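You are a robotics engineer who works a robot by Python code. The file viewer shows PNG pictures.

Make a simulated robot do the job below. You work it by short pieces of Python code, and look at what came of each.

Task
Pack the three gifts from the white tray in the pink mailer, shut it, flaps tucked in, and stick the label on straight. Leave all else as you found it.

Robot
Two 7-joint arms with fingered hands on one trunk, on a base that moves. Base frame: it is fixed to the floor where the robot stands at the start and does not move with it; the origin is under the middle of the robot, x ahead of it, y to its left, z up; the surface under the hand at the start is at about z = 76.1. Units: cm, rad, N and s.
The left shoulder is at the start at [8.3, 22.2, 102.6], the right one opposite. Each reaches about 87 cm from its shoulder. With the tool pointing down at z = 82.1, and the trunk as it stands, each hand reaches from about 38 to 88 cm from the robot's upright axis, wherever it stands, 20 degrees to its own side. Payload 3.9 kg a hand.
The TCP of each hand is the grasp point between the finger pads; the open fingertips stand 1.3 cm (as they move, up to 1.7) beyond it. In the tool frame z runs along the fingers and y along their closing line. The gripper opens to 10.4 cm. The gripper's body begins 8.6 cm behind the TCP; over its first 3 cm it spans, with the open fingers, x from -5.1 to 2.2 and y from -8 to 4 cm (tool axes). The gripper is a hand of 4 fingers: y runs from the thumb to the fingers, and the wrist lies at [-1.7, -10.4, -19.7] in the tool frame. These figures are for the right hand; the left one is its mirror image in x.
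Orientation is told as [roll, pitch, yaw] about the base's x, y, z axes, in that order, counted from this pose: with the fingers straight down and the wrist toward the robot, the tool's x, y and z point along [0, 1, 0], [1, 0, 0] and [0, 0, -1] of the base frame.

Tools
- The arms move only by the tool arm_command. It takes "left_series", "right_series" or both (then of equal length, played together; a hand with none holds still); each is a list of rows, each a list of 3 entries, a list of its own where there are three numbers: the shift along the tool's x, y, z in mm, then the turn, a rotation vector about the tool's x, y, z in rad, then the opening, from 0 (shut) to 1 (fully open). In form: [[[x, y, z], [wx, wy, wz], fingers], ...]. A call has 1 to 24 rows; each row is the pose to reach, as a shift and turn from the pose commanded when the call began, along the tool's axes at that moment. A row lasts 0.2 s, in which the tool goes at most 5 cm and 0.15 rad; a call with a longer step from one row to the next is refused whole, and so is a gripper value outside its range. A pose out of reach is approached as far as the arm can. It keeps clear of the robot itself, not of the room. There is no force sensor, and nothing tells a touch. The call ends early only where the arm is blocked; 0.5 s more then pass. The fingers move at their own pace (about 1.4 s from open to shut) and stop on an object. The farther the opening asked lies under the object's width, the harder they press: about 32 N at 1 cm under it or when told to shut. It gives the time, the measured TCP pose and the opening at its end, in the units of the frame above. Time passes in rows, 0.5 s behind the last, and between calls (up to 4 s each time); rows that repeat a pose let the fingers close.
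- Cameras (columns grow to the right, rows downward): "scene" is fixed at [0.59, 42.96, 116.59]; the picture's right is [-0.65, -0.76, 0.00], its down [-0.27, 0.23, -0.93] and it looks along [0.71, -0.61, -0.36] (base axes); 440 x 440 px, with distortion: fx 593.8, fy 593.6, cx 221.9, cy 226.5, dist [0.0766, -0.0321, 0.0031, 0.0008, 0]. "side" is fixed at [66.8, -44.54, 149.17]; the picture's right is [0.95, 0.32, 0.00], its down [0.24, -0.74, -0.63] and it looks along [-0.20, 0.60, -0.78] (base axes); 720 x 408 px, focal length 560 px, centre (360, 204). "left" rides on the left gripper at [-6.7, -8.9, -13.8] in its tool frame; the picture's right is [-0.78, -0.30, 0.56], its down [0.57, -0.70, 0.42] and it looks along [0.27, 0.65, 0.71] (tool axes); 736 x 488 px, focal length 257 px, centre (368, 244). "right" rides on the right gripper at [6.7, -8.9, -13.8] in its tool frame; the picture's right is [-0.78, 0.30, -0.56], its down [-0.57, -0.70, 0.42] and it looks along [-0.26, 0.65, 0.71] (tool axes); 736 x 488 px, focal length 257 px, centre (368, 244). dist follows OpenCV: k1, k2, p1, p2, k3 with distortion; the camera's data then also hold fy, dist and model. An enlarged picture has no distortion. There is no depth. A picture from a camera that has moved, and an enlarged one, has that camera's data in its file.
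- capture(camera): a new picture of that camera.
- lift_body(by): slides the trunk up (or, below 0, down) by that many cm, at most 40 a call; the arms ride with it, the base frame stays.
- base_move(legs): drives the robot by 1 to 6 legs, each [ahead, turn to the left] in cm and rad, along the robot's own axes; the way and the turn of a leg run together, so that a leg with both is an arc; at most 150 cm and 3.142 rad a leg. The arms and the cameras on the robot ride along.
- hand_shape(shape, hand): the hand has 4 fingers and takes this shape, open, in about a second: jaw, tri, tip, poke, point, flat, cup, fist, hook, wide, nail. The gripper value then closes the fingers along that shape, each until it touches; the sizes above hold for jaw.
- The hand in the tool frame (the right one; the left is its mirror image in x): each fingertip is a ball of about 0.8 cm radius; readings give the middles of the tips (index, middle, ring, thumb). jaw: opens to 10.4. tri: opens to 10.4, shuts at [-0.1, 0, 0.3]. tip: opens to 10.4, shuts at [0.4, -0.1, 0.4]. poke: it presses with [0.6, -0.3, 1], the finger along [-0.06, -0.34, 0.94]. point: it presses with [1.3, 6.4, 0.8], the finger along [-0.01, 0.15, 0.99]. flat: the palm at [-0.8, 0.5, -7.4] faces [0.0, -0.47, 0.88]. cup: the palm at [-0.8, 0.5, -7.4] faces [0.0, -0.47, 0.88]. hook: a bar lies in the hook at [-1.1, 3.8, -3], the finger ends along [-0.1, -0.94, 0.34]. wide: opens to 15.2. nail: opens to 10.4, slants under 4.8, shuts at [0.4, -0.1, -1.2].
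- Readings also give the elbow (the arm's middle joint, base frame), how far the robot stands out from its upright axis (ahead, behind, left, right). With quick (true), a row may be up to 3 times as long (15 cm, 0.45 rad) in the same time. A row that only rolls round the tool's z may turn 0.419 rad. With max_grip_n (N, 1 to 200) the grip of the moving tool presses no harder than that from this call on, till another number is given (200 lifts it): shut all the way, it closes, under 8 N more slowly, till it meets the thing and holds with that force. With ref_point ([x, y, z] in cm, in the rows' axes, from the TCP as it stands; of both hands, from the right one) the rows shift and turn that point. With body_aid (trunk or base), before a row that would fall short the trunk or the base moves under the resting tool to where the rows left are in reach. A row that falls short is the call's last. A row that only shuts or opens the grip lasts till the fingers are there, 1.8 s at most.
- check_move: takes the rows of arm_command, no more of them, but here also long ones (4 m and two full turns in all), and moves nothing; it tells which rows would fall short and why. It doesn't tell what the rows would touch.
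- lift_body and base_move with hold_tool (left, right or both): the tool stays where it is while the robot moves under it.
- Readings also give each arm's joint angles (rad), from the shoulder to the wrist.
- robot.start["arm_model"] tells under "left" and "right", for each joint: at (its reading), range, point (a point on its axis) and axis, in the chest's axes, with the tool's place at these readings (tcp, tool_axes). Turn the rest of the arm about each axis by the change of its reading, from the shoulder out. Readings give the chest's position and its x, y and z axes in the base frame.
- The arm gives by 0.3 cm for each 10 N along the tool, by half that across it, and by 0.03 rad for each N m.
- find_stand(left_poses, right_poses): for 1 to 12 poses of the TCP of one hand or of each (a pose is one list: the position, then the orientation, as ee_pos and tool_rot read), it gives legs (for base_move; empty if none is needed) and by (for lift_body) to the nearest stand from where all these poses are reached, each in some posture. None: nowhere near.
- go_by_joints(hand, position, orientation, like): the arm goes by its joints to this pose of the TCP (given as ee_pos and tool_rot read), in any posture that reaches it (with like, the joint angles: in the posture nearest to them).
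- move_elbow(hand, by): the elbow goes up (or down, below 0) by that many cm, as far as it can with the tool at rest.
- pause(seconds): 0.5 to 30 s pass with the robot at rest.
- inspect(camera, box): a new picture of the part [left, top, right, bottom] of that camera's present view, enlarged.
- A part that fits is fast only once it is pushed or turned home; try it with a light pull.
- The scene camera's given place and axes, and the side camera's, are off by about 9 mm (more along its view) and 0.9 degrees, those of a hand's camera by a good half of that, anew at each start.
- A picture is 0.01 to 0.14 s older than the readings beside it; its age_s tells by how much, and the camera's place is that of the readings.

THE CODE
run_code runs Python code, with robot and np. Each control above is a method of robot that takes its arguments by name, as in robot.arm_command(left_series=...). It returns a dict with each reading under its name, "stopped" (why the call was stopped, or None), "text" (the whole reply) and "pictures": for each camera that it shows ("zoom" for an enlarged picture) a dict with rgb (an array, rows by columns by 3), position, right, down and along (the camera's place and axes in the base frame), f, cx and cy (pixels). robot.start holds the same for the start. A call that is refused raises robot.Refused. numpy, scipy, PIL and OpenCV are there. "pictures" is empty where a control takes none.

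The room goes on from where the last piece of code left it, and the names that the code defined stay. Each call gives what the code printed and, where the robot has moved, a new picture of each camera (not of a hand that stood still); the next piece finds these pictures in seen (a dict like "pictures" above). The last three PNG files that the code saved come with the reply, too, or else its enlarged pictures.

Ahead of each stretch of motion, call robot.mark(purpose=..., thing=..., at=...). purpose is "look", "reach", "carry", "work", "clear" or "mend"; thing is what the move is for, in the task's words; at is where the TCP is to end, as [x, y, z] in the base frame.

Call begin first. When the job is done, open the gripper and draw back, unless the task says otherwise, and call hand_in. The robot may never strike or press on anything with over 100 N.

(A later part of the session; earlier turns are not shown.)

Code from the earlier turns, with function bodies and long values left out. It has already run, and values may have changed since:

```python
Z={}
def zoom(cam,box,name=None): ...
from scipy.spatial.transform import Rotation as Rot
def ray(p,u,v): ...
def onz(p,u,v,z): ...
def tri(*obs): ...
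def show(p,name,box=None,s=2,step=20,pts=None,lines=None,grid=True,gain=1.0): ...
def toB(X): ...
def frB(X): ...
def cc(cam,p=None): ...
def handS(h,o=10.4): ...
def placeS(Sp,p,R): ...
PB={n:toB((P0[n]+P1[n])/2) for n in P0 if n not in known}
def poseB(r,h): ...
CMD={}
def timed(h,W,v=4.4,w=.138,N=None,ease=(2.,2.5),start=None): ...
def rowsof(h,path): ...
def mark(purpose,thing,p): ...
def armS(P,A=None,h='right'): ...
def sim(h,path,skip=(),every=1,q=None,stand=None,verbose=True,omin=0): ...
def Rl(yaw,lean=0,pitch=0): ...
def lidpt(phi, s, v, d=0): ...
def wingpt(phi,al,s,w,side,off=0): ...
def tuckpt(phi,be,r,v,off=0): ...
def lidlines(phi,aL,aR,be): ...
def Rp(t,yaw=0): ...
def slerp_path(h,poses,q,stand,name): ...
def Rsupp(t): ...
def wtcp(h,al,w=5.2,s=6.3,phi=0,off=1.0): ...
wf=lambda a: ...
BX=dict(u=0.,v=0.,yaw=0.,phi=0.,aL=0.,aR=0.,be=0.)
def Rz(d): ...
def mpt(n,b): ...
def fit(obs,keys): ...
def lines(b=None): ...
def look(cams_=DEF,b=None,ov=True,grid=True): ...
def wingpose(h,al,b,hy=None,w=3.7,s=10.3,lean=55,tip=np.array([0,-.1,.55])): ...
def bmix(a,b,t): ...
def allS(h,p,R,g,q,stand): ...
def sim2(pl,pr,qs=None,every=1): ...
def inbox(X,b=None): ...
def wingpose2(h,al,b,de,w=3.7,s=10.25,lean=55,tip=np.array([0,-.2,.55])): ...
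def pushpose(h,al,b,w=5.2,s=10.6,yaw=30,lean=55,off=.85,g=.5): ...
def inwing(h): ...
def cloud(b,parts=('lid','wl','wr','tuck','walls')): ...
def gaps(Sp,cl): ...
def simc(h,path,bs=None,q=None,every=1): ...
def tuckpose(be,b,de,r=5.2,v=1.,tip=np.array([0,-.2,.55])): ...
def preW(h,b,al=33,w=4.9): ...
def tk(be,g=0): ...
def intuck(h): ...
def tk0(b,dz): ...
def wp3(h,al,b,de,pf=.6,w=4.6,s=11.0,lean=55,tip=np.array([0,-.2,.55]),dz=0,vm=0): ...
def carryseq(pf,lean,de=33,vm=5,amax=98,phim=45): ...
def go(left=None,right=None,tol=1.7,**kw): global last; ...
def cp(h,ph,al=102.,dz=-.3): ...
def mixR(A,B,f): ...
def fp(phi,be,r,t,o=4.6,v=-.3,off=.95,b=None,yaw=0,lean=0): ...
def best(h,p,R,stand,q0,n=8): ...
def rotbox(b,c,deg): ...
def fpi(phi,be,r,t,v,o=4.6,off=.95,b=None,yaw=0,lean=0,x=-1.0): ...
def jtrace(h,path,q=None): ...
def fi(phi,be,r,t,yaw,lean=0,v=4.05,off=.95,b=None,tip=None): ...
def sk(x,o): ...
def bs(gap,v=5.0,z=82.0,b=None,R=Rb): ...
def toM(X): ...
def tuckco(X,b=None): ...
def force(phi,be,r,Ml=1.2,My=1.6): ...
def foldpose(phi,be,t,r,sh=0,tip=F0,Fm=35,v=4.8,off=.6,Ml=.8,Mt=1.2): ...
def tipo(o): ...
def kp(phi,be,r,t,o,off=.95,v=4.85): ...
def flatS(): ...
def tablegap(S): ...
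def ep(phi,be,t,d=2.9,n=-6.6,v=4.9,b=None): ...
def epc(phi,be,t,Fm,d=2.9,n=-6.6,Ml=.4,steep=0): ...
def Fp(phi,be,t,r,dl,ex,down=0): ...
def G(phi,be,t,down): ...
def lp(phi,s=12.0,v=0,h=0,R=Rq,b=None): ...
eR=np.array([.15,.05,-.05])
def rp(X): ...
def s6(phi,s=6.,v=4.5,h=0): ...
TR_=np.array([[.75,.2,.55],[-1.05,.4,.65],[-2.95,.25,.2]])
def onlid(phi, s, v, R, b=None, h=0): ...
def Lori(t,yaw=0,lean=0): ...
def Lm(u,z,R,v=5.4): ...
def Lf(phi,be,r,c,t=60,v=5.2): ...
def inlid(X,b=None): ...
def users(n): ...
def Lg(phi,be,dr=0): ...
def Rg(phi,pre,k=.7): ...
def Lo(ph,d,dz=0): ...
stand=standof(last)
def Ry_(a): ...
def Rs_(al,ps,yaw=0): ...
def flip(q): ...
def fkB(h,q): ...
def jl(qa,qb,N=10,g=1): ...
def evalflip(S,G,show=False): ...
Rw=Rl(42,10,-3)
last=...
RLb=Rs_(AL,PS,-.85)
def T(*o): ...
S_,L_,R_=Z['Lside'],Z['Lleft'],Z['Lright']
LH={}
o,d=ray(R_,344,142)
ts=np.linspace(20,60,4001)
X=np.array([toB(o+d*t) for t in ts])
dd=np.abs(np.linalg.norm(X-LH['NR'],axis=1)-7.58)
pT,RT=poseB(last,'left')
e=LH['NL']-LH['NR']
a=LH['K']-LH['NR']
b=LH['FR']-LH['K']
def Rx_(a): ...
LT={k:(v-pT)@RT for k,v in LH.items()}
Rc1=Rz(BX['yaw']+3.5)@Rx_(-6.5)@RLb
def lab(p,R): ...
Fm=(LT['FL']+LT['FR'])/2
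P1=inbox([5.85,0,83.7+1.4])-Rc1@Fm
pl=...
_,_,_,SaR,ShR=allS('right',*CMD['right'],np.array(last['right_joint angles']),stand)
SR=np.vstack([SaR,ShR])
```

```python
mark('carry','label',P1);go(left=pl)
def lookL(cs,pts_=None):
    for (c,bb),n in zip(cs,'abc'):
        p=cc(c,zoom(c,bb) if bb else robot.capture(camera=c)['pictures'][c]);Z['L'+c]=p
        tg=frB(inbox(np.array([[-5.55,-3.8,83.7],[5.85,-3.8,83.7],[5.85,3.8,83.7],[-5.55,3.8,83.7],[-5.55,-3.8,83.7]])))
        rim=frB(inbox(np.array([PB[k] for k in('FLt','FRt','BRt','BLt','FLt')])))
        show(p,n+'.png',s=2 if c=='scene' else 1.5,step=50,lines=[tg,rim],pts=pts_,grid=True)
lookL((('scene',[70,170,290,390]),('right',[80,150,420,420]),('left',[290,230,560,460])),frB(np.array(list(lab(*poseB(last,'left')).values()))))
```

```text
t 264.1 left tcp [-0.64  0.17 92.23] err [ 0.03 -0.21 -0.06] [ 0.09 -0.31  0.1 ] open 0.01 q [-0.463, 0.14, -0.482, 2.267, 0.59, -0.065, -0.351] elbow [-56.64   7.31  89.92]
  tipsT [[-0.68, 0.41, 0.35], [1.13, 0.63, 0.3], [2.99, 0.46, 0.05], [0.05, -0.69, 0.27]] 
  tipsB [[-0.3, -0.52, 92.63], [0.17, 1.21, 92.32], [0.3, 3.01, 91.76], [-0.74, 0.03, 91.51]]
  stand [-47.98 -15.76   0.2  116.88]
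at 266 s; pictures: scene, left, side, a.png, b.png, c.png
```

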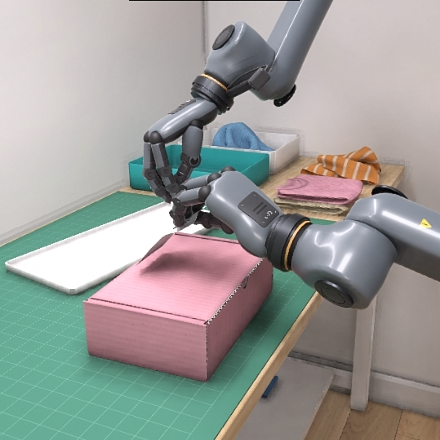

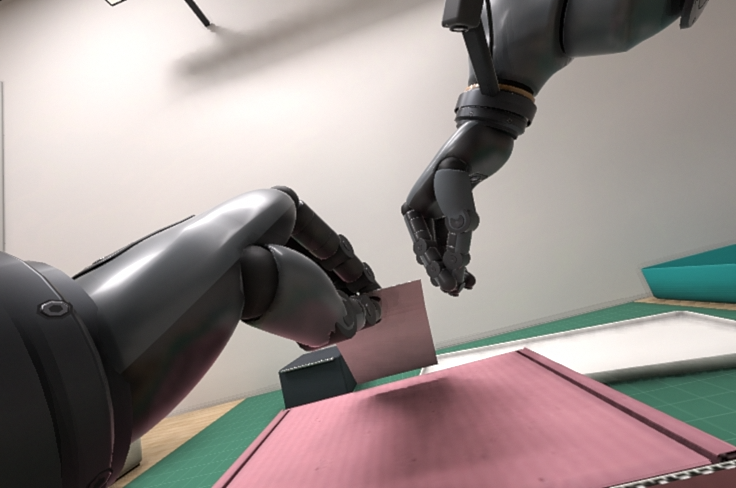

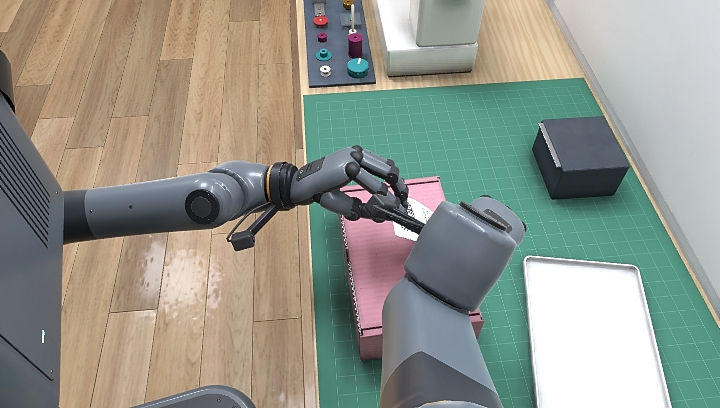

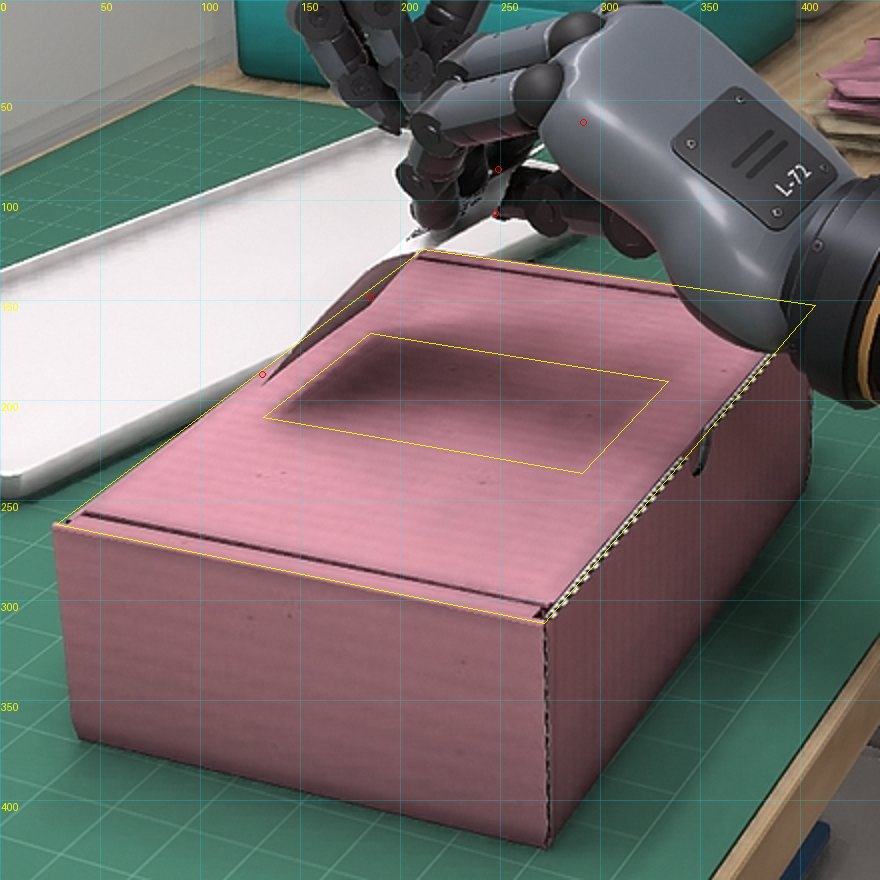

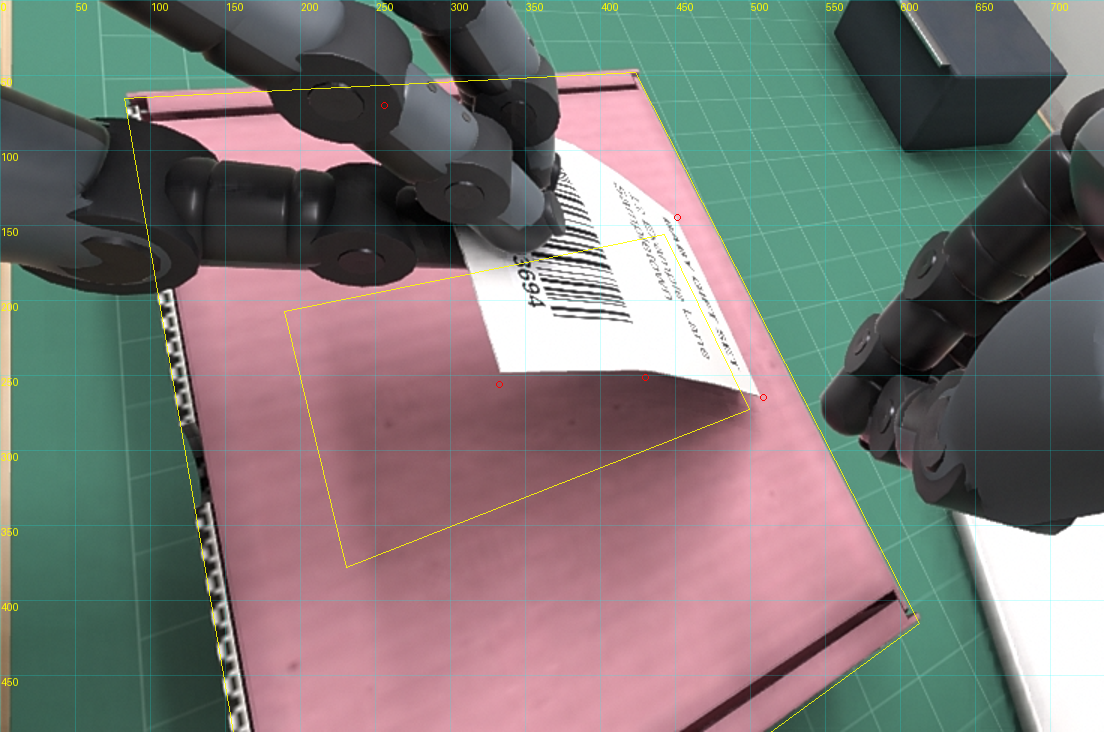

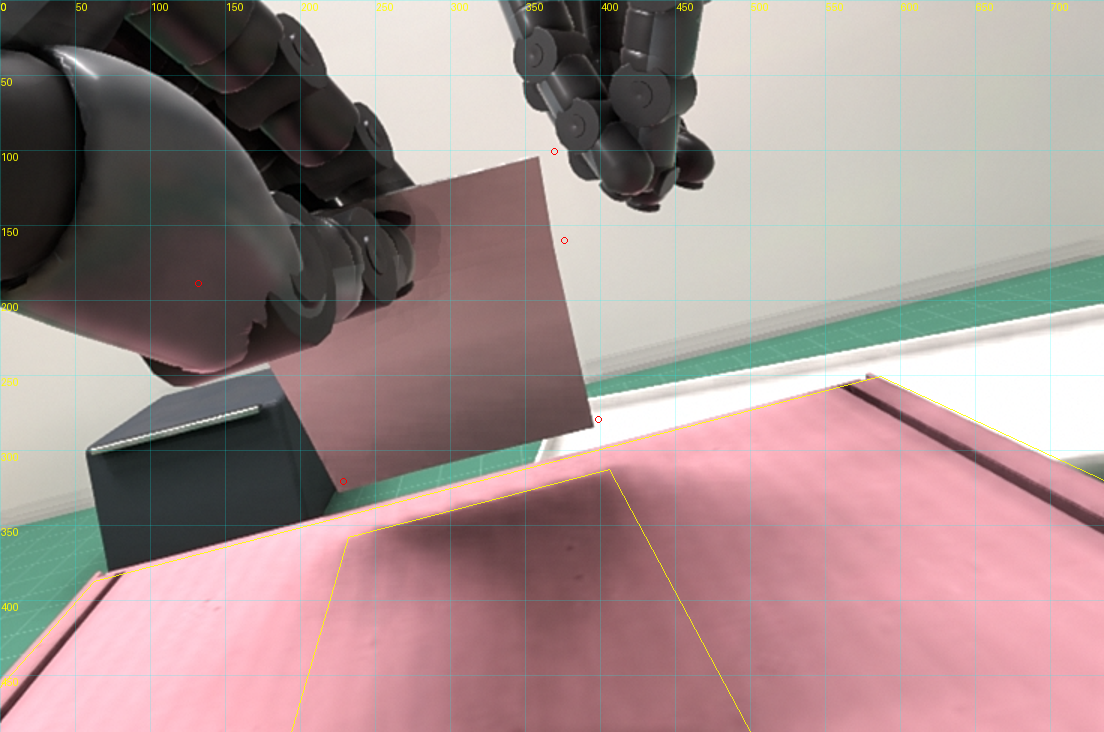

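```python
S_,L_,R_=Z['Lscene'],Z['Lleft'],Z['Lright']
fit([(R_,'FLt',85,63),(R_,'BLt',424,46.5),(R_,'BRt',613,414),(S_,'BLt',26.5,262),(S_,'FLt',273,311),(S_,'BRt',210,124),(S_,'FLb',274.5,424),(S_,'BLb',39,369),(L_,'BLt',65,381),(L_,'BRt',582,249)],['u','v','yaw'])
def TM(*o):
    X,res=tri(*o);X=toM(toB(X));print(X,res);return X
FL=TM((S_,131,192),(R_,449,144),(L_,225,328));FR=TM((R_,505,264),(L_,395.5,284.5));NR=TM((R_,333,248),(L_,359,104));FL2=TM((R_,449,144),(L_,225,328))
for a in(FL,FL2): e=a-FR;print(np.degrees(np.arctan2(-e[0],e[1])),np.degrees(np.arctan2(e[2],e[1])),np.linalg.norm(e))
print('BL,BR by the same two cameras');a=TM((R_,424,46.5),(L_,65,381));b=TM((R_,613,414),(L_,582,249));e=a-b;print(np.degrees(np.arctan2(-e[0],e[1])),np.degrees(np.arctan2(e[2],e[1])))
lookL((('right',[265,195,385,305]),('left',[340,330,460,410])))
```

```text
{'u': 0.85, 'v': 0.14, 'yaw': 2.62, 'phi': 90, 'aL': 92, 'aR': 92, 'be': 90, 'pitch': 0} res [ 0.01  0.16  0.02  0.09  0.08 -0.04  0.02  0.02 -0.12  0.02  0.03  0.04 -0.1  -0.01 -0.12 -0.08 -0.13  0.36  0.13  0.11]
[ 5.8   3.75 84.91] [0.04, 0.04, 0.02]
[ 5.68 -3.79 84.89] [0.04, 0.04]
[-2.45 -3.71 92.49] [0.04, 0.04]
[ 5.85  3.77 84.9 ] [0.01, 0.01]
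-0.8882373985312422 0.1838811080786544 7.535708133810895
-1.2443924913723368 0.08294774295145169 7.556303930081752
BL,BR by the same two cameras
[ 7.89 12.26 83.83] [0.02, 0.02]
[  7.88 -12.4   83.67] [0.05, 0.05]
-0.014146312688739901 0.36912127250472604
at 268 s; pictures: a.png, b.png
```

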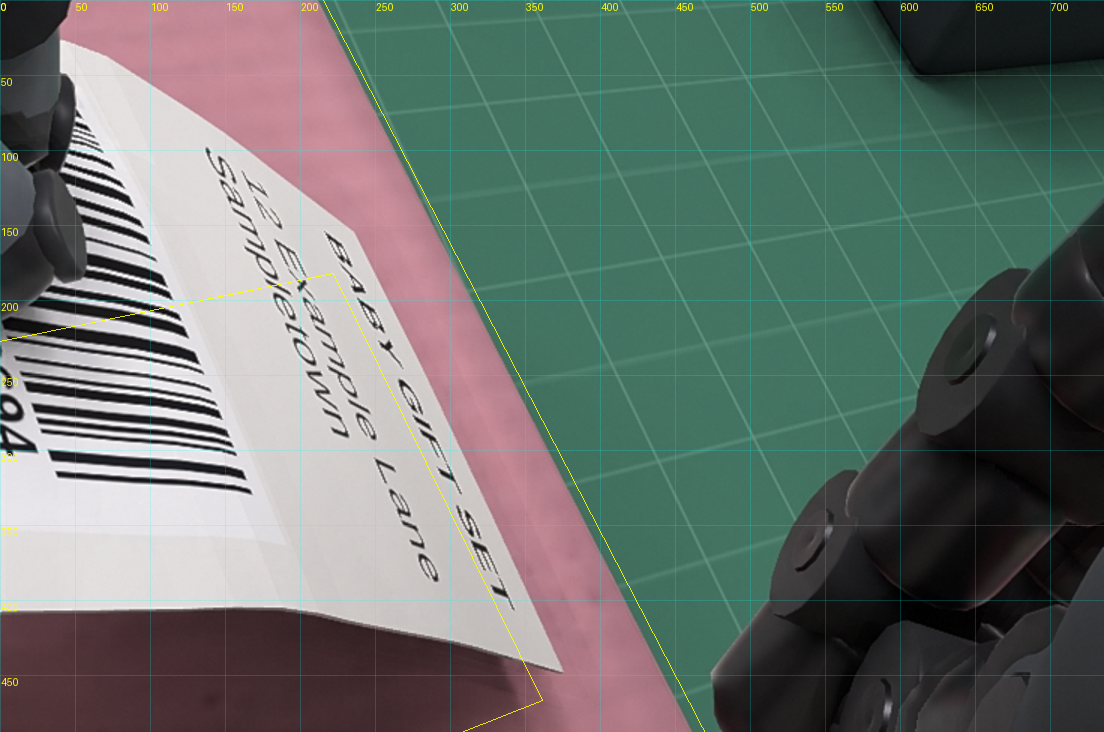

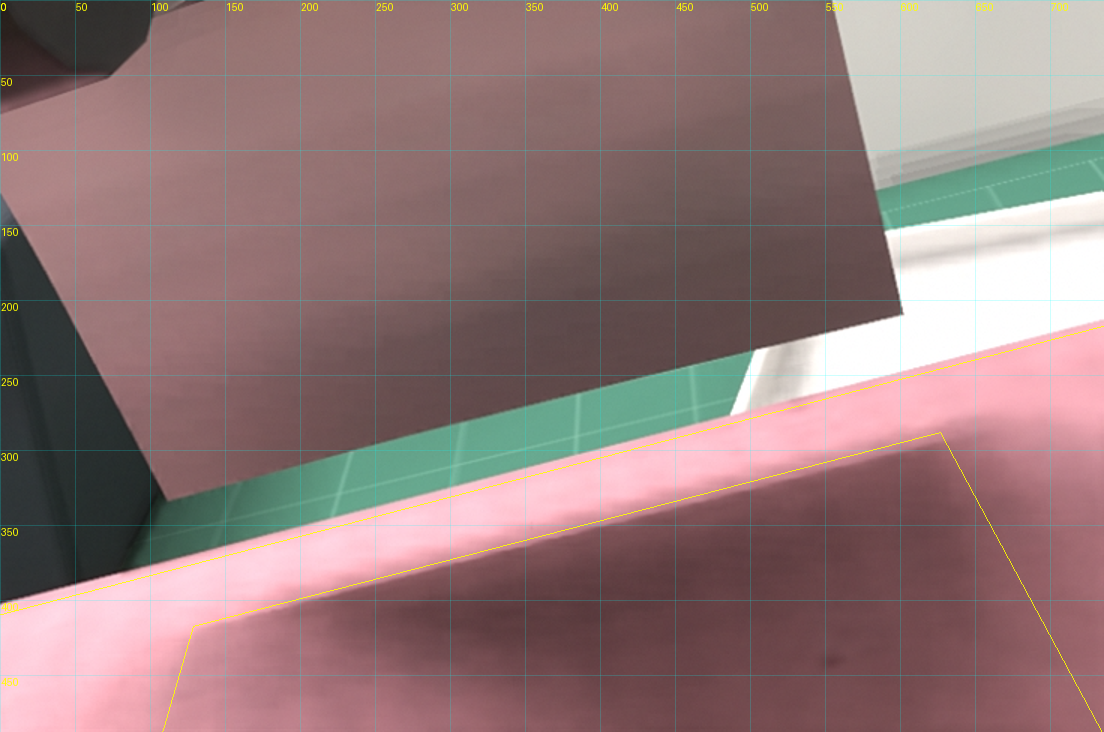

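```python
Ra=Rz(1.0)@Rc1;Rb=Rz(BX['yaw']+1.9)@Rx_(-1.8)@RLb
eNow=poseB(last,'left')[0]-CMD['left'][0];print(toM(poseB(last,'left')[0]),eNow)
UF=5.8
def lay(h,v=0.0):
    d=np.interp(h,[2.1,3.5,5,7.3],[9.6,9.05,8.4,7.25]);f=np.clip((7.3-h)/5.2,0,1)
    return (inbox([UF-d,v,83.72+h])-np.array([.03,-.1,-.05]),mixR(Ra,Rb,f),0)
pl=[lay(h) for h in(8.2,7.6,7.1,6.5,5.8,5.1,4.6,4.4)]
print(CMD['left'][0],[c[0] for c in pl])
mark('carry','label',pl[-1][0]);go(left=pl)
lookL((('scene',[110,200,250,320]),('right',[130,170,400,370]),('left',[290,250,520,420])))
```

```text
[-1.49  0.1  92.23] [ 0.03 -0.21 -0.06]
[-0.67  0.38 92.29] [array([-0.63,  0.17, 91.97]), array([-0.63,  0.17, 91.37]), array([-0.73,  0.17, 90.87]), array([-1.03,  0.16, 90.27]), array([-1.38,  0.14, 89.57]), array([-1.73,  0.12, 88.87]), array([-1.95,  0.11, 88.37]), array([-2.04,  0.11, 88.17])]
t 270.4 left tcp [-2.01  0.05 88.14] err [ 0.03 -0.06 -0.03] [-0.12  0.09  0.25] open 0.01 q [-0.475, 0.244, -0.524, 2.199, 0.602, 0.072, -0.36] elbow [-58.37  10.04  90.73]
  tipsT [[-0.68, 0.41, 0.35], [1.13, 0.63, 0.3], [2.99, 0.46, 0.05], [0.05, -0.69, 0.27]] 
  tipsB [[-1.67, -0.66, 88.5], [-1.19, 1.08, 88.27], [-1.06, 2.9, 87.78], [-2.12, -0.06, 87.41]]
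  stand [-47.99 -15.77   0.2  116.88]
at 272 s; pictures: scene, left, side, a.png, b.png, c.png
```

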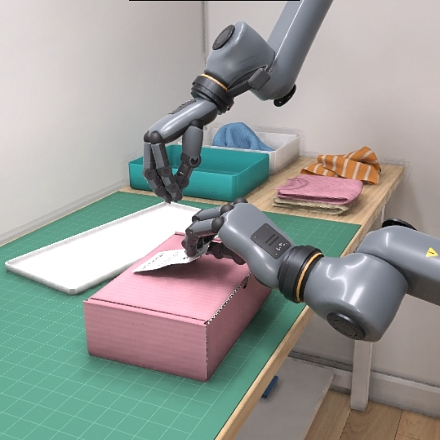

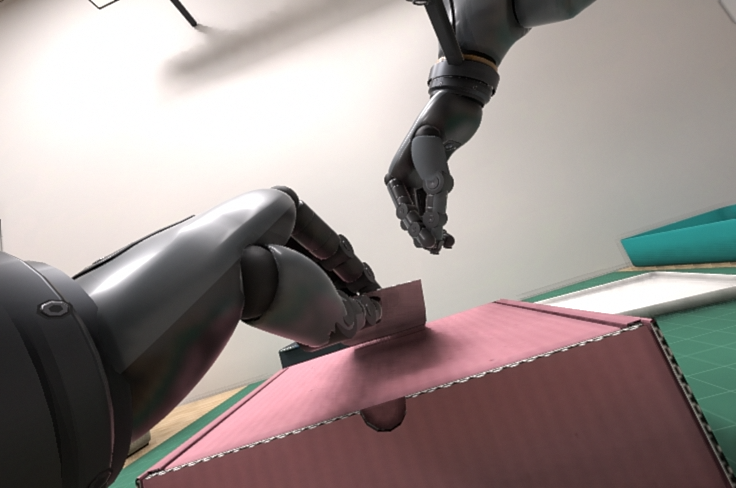

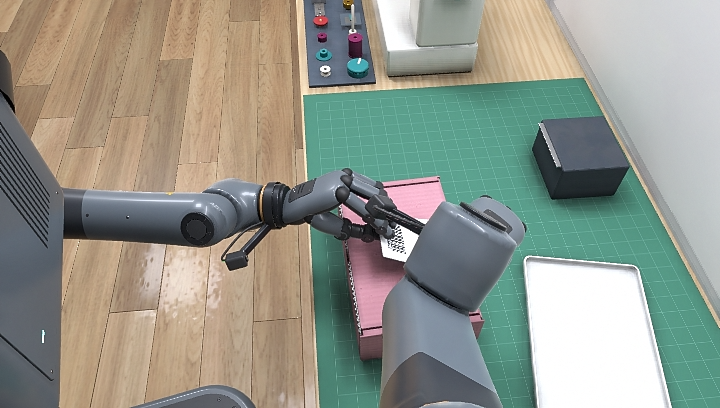

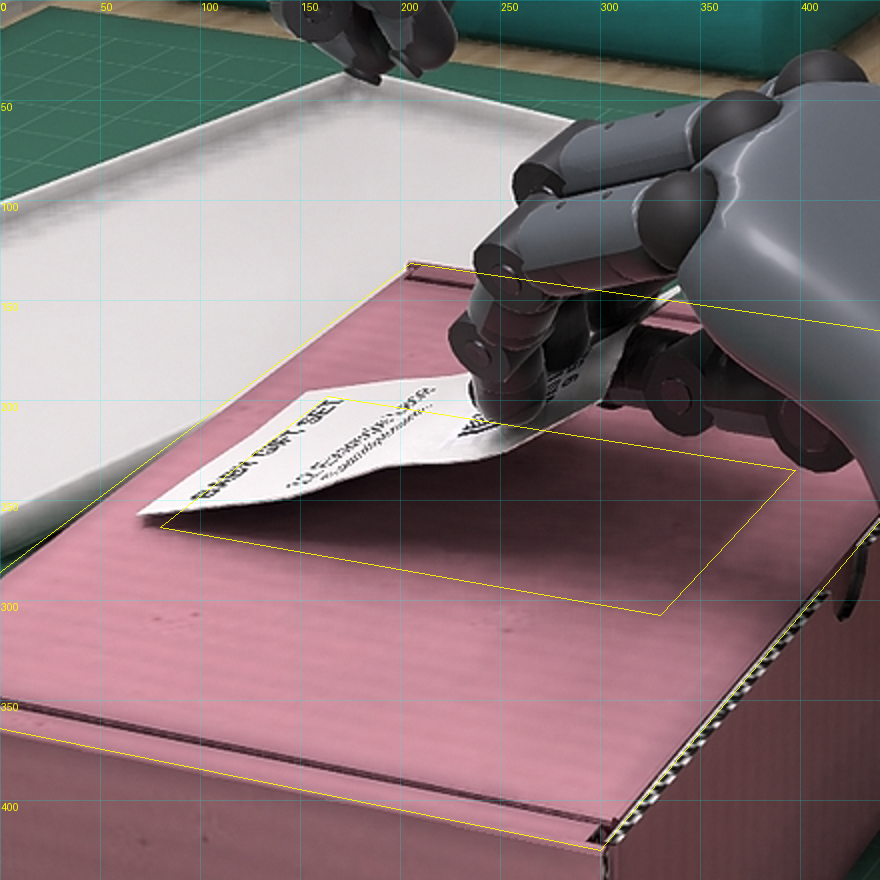

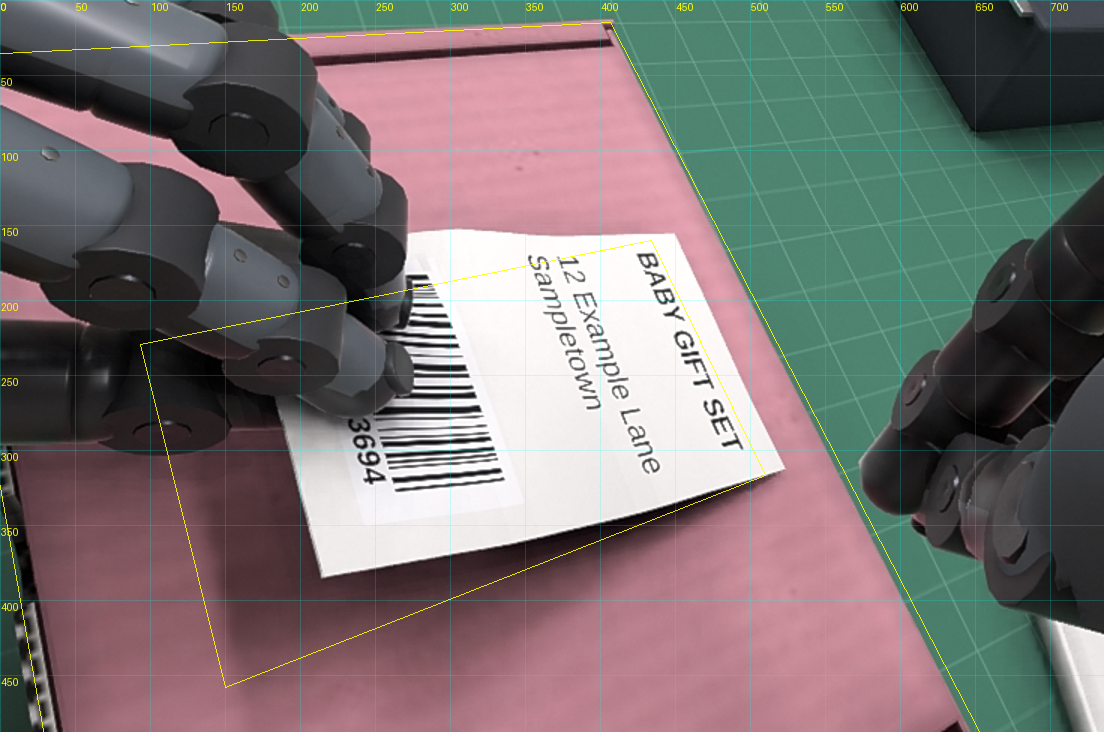

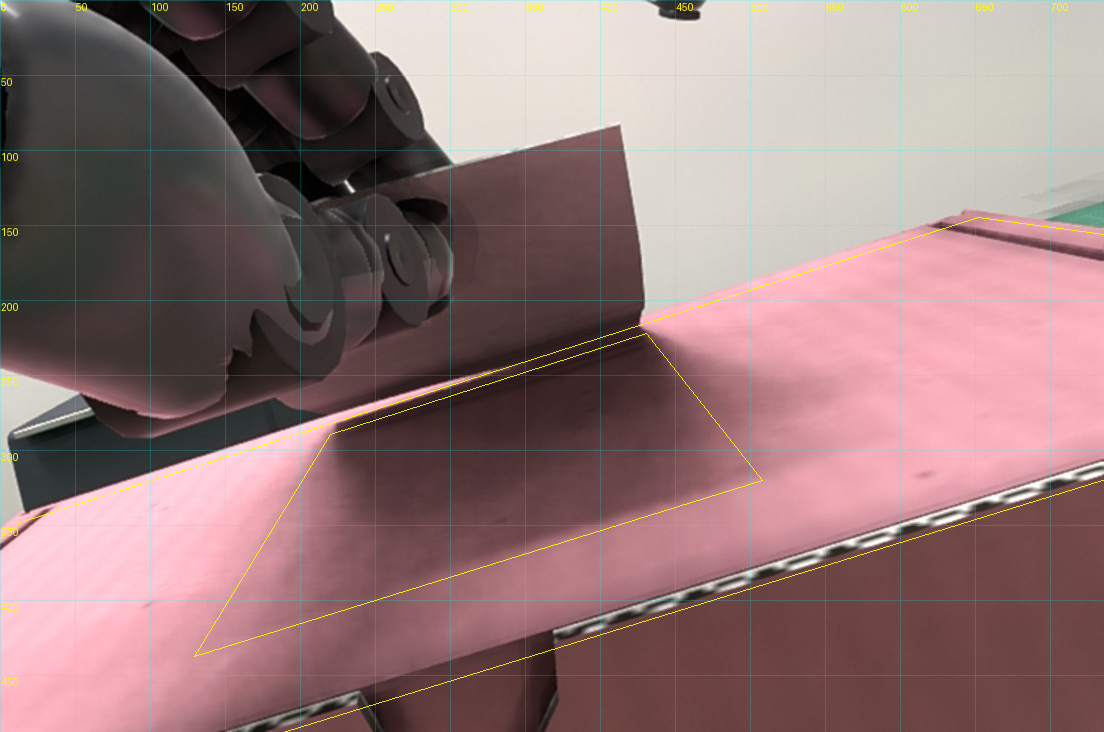

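```python
S_,L_,R_=Z['Lscene'],Z['Lleft'],Z['Lright']
def OZ(p,u,v,z=83.75): return toM(toB(onz(p,u,v,z)))
a,b=OZ(R_,449.5,156),OZ(R_,523,312);e=a-b;print(a,b,np.degrees(np.arctan2(-e[0],e[1])))
a,b=OZ(S_,68,257),OZ(S_,152,196);e=a-b;print(a,b,np.degrees(np.arctan2(-e[0],e[1])))
TM((R_,449.5,156),(S_,68,257));TM((R_,523,312),(S_,152,196));TM((R_,214,385),(L_,413,83))
print(TR_,eR)
BL_=dict(BX)
def pressR(u,v,R,h):   # R cluster (mean of index and middle) over (u,v) in mailer coords, lowest tip h above touching
    T3=np.array([[.71,.04,.44],[-1.02,.76,.6],[-3.04,.39,.17],[-.47,-.13,.23]])@R.T
    c=(T3[0]+T3[1])/2;X=inbox([u,v,0]);return (np.array([X[0]-c[0],X[1]-c[1],84.68+h-T3[:,2].min()])-eR*[1,1,0],R,0)
Lend=(inbox([-3.7,0,85.85]),Rb,0)
for R in(Rl(42,10,-3),Rl(42,4,0),Rl(55,4,0),Rl(30,4,0),Rl(20,4,0),Rl(10,4,5)):
  for u in(4.9,3.0):
    c=pressR(u,0,R,0);print(u,c[0],end=' ');sim2([Lend],[c])
```

```text
[ 6.57  3.84 83.75] [ 6.4  -3.81 83.75] -1.2802737146477075
[ 6.62  3.47 83.75] [ 6.41 -3.72 83.75] -1.6584805226696309
[ 6.47  3.74 83.9 ] [0.02, 0.02]
[ 6.44 -3.79 83.71] [0.01, 0.01]
[-3.88 -3.86 88.39] [0.08, 0.08]
[[ 0.75  0.2   0.55]
 [-1.05  0.4   0.65]
 [-2.95  0.25  0.2 ]] [ 0.15  0.05 -0.05]
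4.9 [ 5.23  0.07 85.41] 0 gap 4.7 [-2.  1. 86.] | L e0.0 [-0.46  0.33 -0.55  2.15  0.62  0.15 -0.35] [-58.  12.  91.] | R e0.0 [ 1.64  0.78 -2.05  1.87  0.48 -0.43  1.79] [ -6. -40. 123.]
3.0 [ 3.33 -0.01 85.41] 0 gap 2.9 [-2. -1. 87.] | L e0.0 [-0.46  0.33 -0.55  2.15  0.62  0.15 -0.35] [-58.  12.  91.] | R e0.0 [ 1.63  0.8  -2.03  1.93  0.44 -0.48  1.81] [ -7. -41. 122.]
4.9 [ 5.22  0.14 85.35] 0 gap 4.5 [-2.  1. 86.] | L e0.0 [-0.46  0.33 -0.55  2.15  0.62  0.15 -0.35] [-58.  12.  91.] | R e0.0 [ 1.77  0.69 -2.13  1.87  0.62 -0.48  1.76] [ -7. -37. 126.]
3.0 [ 3.32  0.05 85.35] 0 gap 2.8 [-2. -1. 87.] | L e0.0 [-0.46  0.33 -0.55  2.15  0.62  0.15 -0.35] [-58.  12.  91.] | R e0.0 [ 1.75  0.71 -2.11  1.93  0.59 -0.54  1.78] [ -7. -37. 125.]
4.9 [ 5.27  0.06 85.35] 0 gap 4.9 [-2.  1. 86.] | L e0.0 [-0.46  0.33 -0.55  2.15  0.62  0.15 -0.35] [-58.  12.  91.] | R e0.0 [ 1.82  0.68 -2.21  1.81  0.6  -0.25  1.62] [ -7. -36. 127.]
3.0 [ 3.37 -0.03 85.35] 0 gap 3.1 [-2. -1. 87.] | L e0.0 [-0.46  0.33 -0.55  2.15  0.62  0.15 -0.35] [-58.  12.  91.] | R e0.0 [ 1.8   0.71 -2.19  1.87  0.56 -0.3   1.64] [ -7. -37. 126.]
4.9 [ 5.19  0.22 85.35] 0 gap 4.2 [-2.  1. 86.] | L e0.0 [-0.46  0.33 -0.55  2.15  0.62  0.15 -0.35] [-58.  12.  91.] | R e0.0 [ 1.75  0.67 -2.08  1.9   0.66 -0.68  1.9 ] [ -6. -36. 125.]
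3.0 [ 3.29  0.13 85.35] 0 gap 2.5 [-2.  1. 86.] | L e0.0 [-0.46  0.33 -0.55  2.15  0.62  0.15 -0.35] [-58.  12.  91.] | R e0.0 [ 1.74  0.68 -2.07  1.95  0.63 -0.73  1.93] [ -6. -37. 125.]
4.9 [ 5.18  0.29 85.35] 0 gap 4.0 [-2.  1. 86.] | L e0.0 [-0.46  0.33 -0.55  2.15  0.62  0.15 -0.35] [-58.  12.  91.] | R e0.0 [ 1.74  0.63 -2.05  1.9   0.71 -0.83  2.02] [ -6. -35. 124.]
3.0 [ 3.28  0.2  85.35] 0 gap 2.3 [-2.  1. 86.] | L e0.0 [-0.46  0.33 -0.55  2.15  0.62  0.15 -0.35] [-58.  12.  91.] | R e0.0 [ 1.73  0.64 -2.04  1.96  0.69 -0.88  2.05] [ -6. -35. 124.]
4.9 [ 5.22  0.37 85.41] 0 gap 4.1 [-2.  1. 86.] | L e0.0 [-0.46  0.33 -0.55  2.15  0.62  0.15 -0.35] [-58.  12.  91.] | R e0.0 [ 1.81  0.57 -2.06  1.86  0.95 -0.87  2.07] [ -7. -33. 126.]
3.0 [ 3.33  0.28 85.41] 0 gap 2.3 [-2.  1. 86.] | L e0.0 [-0.46  0.33 -0.55  2.15  0.62  0.15 -0.35] [-58.  12.  91.] | R e0.0 [ 1.8   0.58 -2.04  1.92  0.92 -0.92  2.11] [ -7. -33. 126.]
at 272 s; pictures: none, as the robot has not moved
```

```python
Rpz=Rl(32,5,0)
hov=pressR(4.9,0,Rpz,1.2)
pr=timed('right',[(np.array([5.7,-2.5,89.3]),mixR(Rw,Rpz,.65),0),hov],v=3,ease=(1.5,2.5));N=len(pr)
hs=np.array([4.4,4.1,3.5,2.9,2.45,2.2]);us=np.interp(hs,[2.2,3.3,4.4],[-3.62,-3.32,-2.88])
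pl=[(inbox([u,0.02,83.72+h])-np.array([.03,-.06,-.03]),lay(h)[1],0) for u,h in zip(us,hs)][1:]
pl+=[pl[-1]]*(N-len(pl));print(N,len(pl));sim2(pl,pr)
print(gaps(placeS(handS('left',0),*pl[-1][:2]),cloud(BX)))
mark('carry','label',pl[-1][0]);go(left=pl,right=pr,)
lookL((('scene',[110,200,250,320]),('right',[130,200,450,450]),('left',[290,250,520,420])))
```

```text
5 5
0 gap 7.7 [-2. -1. 89.] | L e0.0 [-0.47  0.27 -0.53  2.19  0.61  0.09 -0.35] [-58.  11.  91.] | R e0.0 [ 1.87  1.   -2.19  2.06  0.59 -0.36  1.73] [ -9. -45. 130.]
1 gap 6.3 [-2. -1. 88.] | L e0.0 [-0.47  0.29 -0.53  2.18  0.61  0.11 -0.35] [-58.  11.  91.] | R e0.0 [ 1.85  0.88 -2.16  2.02  0.62 -0.47  1.8 ] [ -8. -42. 129.]
2 gap 5.2 [-2. -1. 87.] | L e0.0 [-0.46  0.31 -0.54  2.17  0.61  0.12 -0.35] [-58.  12.  91.] | R e0.0 [ 1.83  0.77 -2.13  1.96  0.65 -0.56  1.86] [ -7. -38. 128.]
3 gap 4.7 [-2.  1. 86.] | L e0.0 [-0.46  0.32 -0.55  2.16  0.61  0.14 -0.35] [-58.  12.  91.] | R e0.0 [ 1.81  0.71 -2.12  1.92  0.66 -0.6   1.89] [ -7. -37. 127.]
4 gap 4.5 [-2.  1. 86.] | L e0.0 [-0.46  0.33 -0.55  2.15  0.61  0.15 -0.35] [-58.  12.  91.] | R e0.0 [ 1.8   0.69 -2.12  1.91  0.67 -0.62  1.9 ] [ -7. -36. 126.]
{'lid': 0.5, 'wl': 6.4, 'wr': 10.0, 'tuck': 1.1, 'walls': 1.2}
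t 273.4 left tcp [-2.89  0.04 85.77] err [-0.09 -0.01 -0.18] [-0.   -0.11  0.16] open 0.01 q [-0.459, 0.323, -0.552, 2.152, 0.607, 0.15, -0.351] elbow [-58.54  12.24  90.66]
  tipsT [[-0.68, 0.41, 0.35], [1.11, 0.7, 0.34], [2.99, 0.46, 0.05], [0.0, -0.7, 0.25]] 
  tipsB [[-2.56, -0.68, 86.11], [-1.98, 1.03, 85.98], [-1.88, 2.89, 85.51], [-3.04, -0.08, 85.05]]
t 273.4 right tcp [ 5.22  0.17 86.4 ] err [ 0.02 -0.03 -0.17] [ 0.18 -0.09  0.2 ] open 0.0 q [1.798, 0.691, -2.119, 1.909, 0.658, -0.609, 1.901] elbow [ -6.83 -36.32 126.24]
  tipsT [[0.64, 0.03, 0.2], [-1.1, 0.76, 0.55], [-3.04, 0.39, 0.17], [-0.39, 0.15, 0.1]] 
  tipsB [[4.89, 0.74, 86.26], [6.42, -0.31, 85.76], [7.15, -2.17, 85.96], [5.55, -0.07, 86.27]]
  stand [-48.   -15.74   0.2  116.81]
at 275 s; pictures: scene, right, left, side, a.png, b.png, c.png
```

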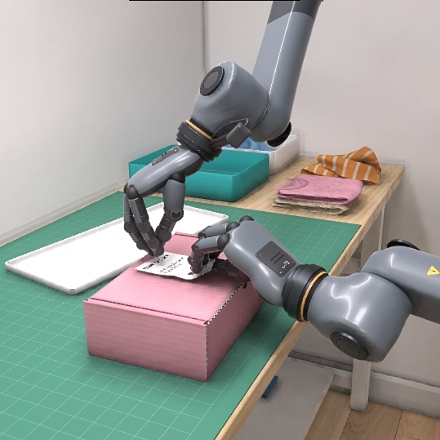

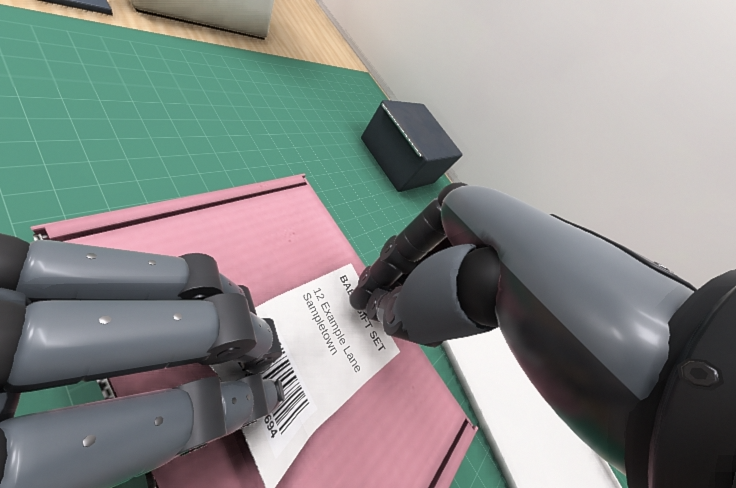

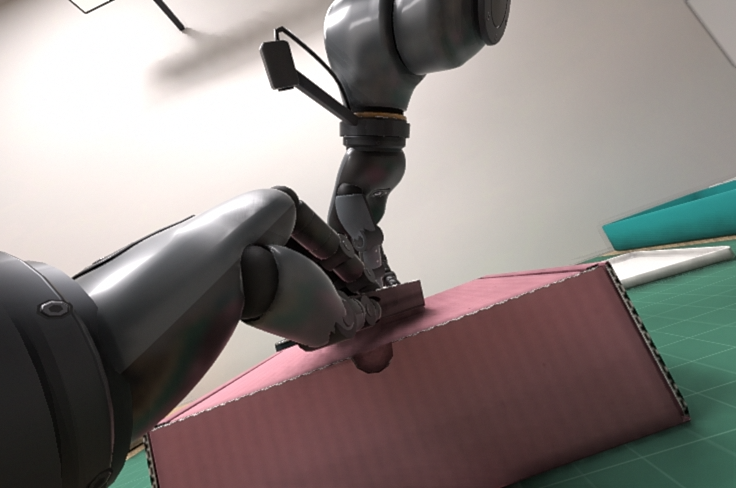

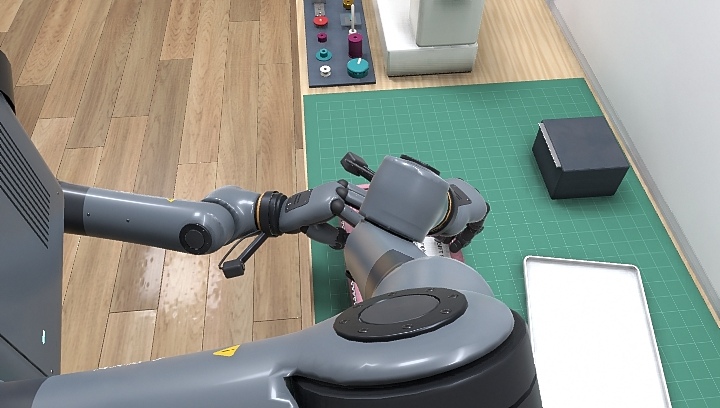

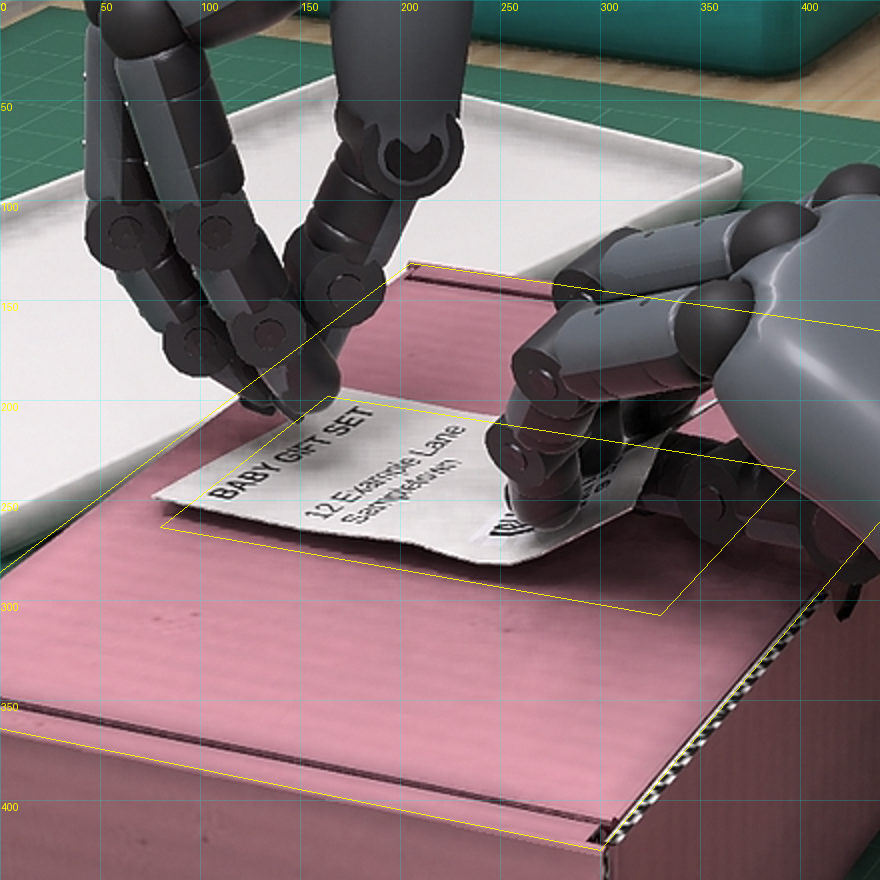

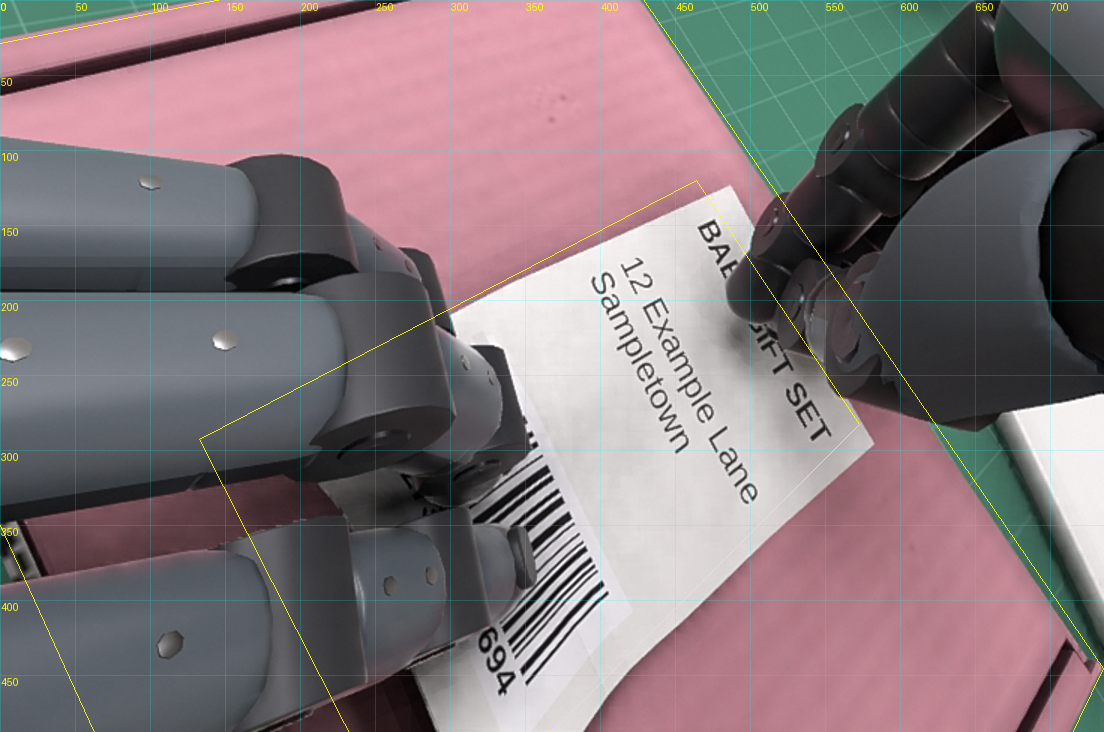

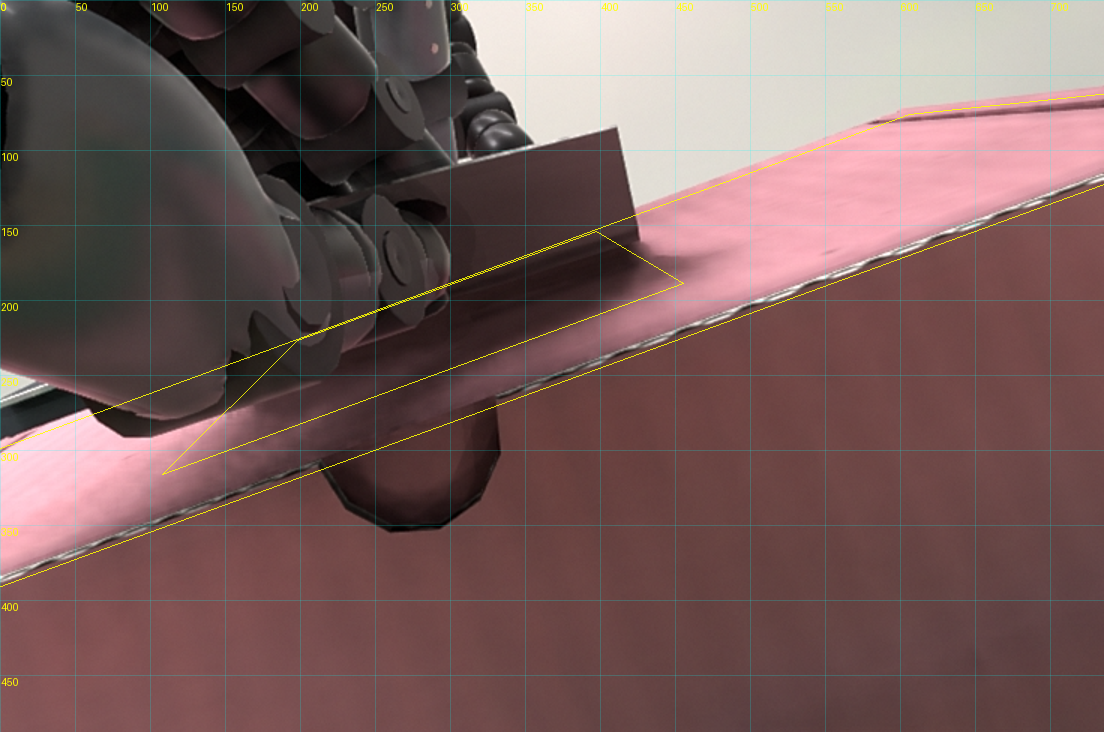

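```python
S_,L_,R_=Z['Lscene'],Z['Lleft'],Z['Lright']
a=TM((R_,487,123),(S_,76,249));b=TM((R_,583,296),(S_,170,193));e=a-b;print('far edge yaw',np.degrees(np.arctan2(-e[0],e[1])))
RF=cc('right');LF=cc('left')
print('NR');n=TM((RF,268,489),(L_,411,84))
print('K right');k=TM((R_,419,447),(L_,426,160))
e=b-n;print('right edge heading',np.degrees(np.arctan2(e[1],e[0])))
for nm,(u,v) in dict(BL=(304,174),BR=(478,427),FL=(31,227)).items(): print(nm,OZ(RF,u,v,83.6))
for u,v in((487,123),(583,296),(300,210),(400,161),(419,447),(520,353)): print((u,v),OZ(R_,u,v,83.78))
lookL((('scene',[125,235,225,295]),('right',[230,240,420,380]),('right',[200,350,410,488])))
```

```text
[ 6.42  3.18 84.05] [0.03, 0.03]
[ 5.85 -4.38 83.74] [0.02, 0.02]
far edge yaw -4.290794727833746
NR
[-4.79 -3.77 85.96] [0.08, 0.08]
K right
[-1.67 -3.88 84.02] [0.02, 0.02]
right edge heading -3.3134079310917035
BL [ 7.99 12.46 83.6 ]
BR [  8.   -12.34  83.6 ]
FL [-8.05 12.53 83.6 ]
(487, 123) [ 6.65  3.23 83.78]
(583, 296) [ 5.84 -4.37 83.78]
(300, 210) [-1.17  3.67 83.78]
(400, 161) [ 2.52  3.54 83.78]
(419, 447) [-1.62 -3.97 83.78]
(520, 353) [ 2.46 -4.16 83.78]
at 278 s; pictures: a.png, b.png, c.png
```

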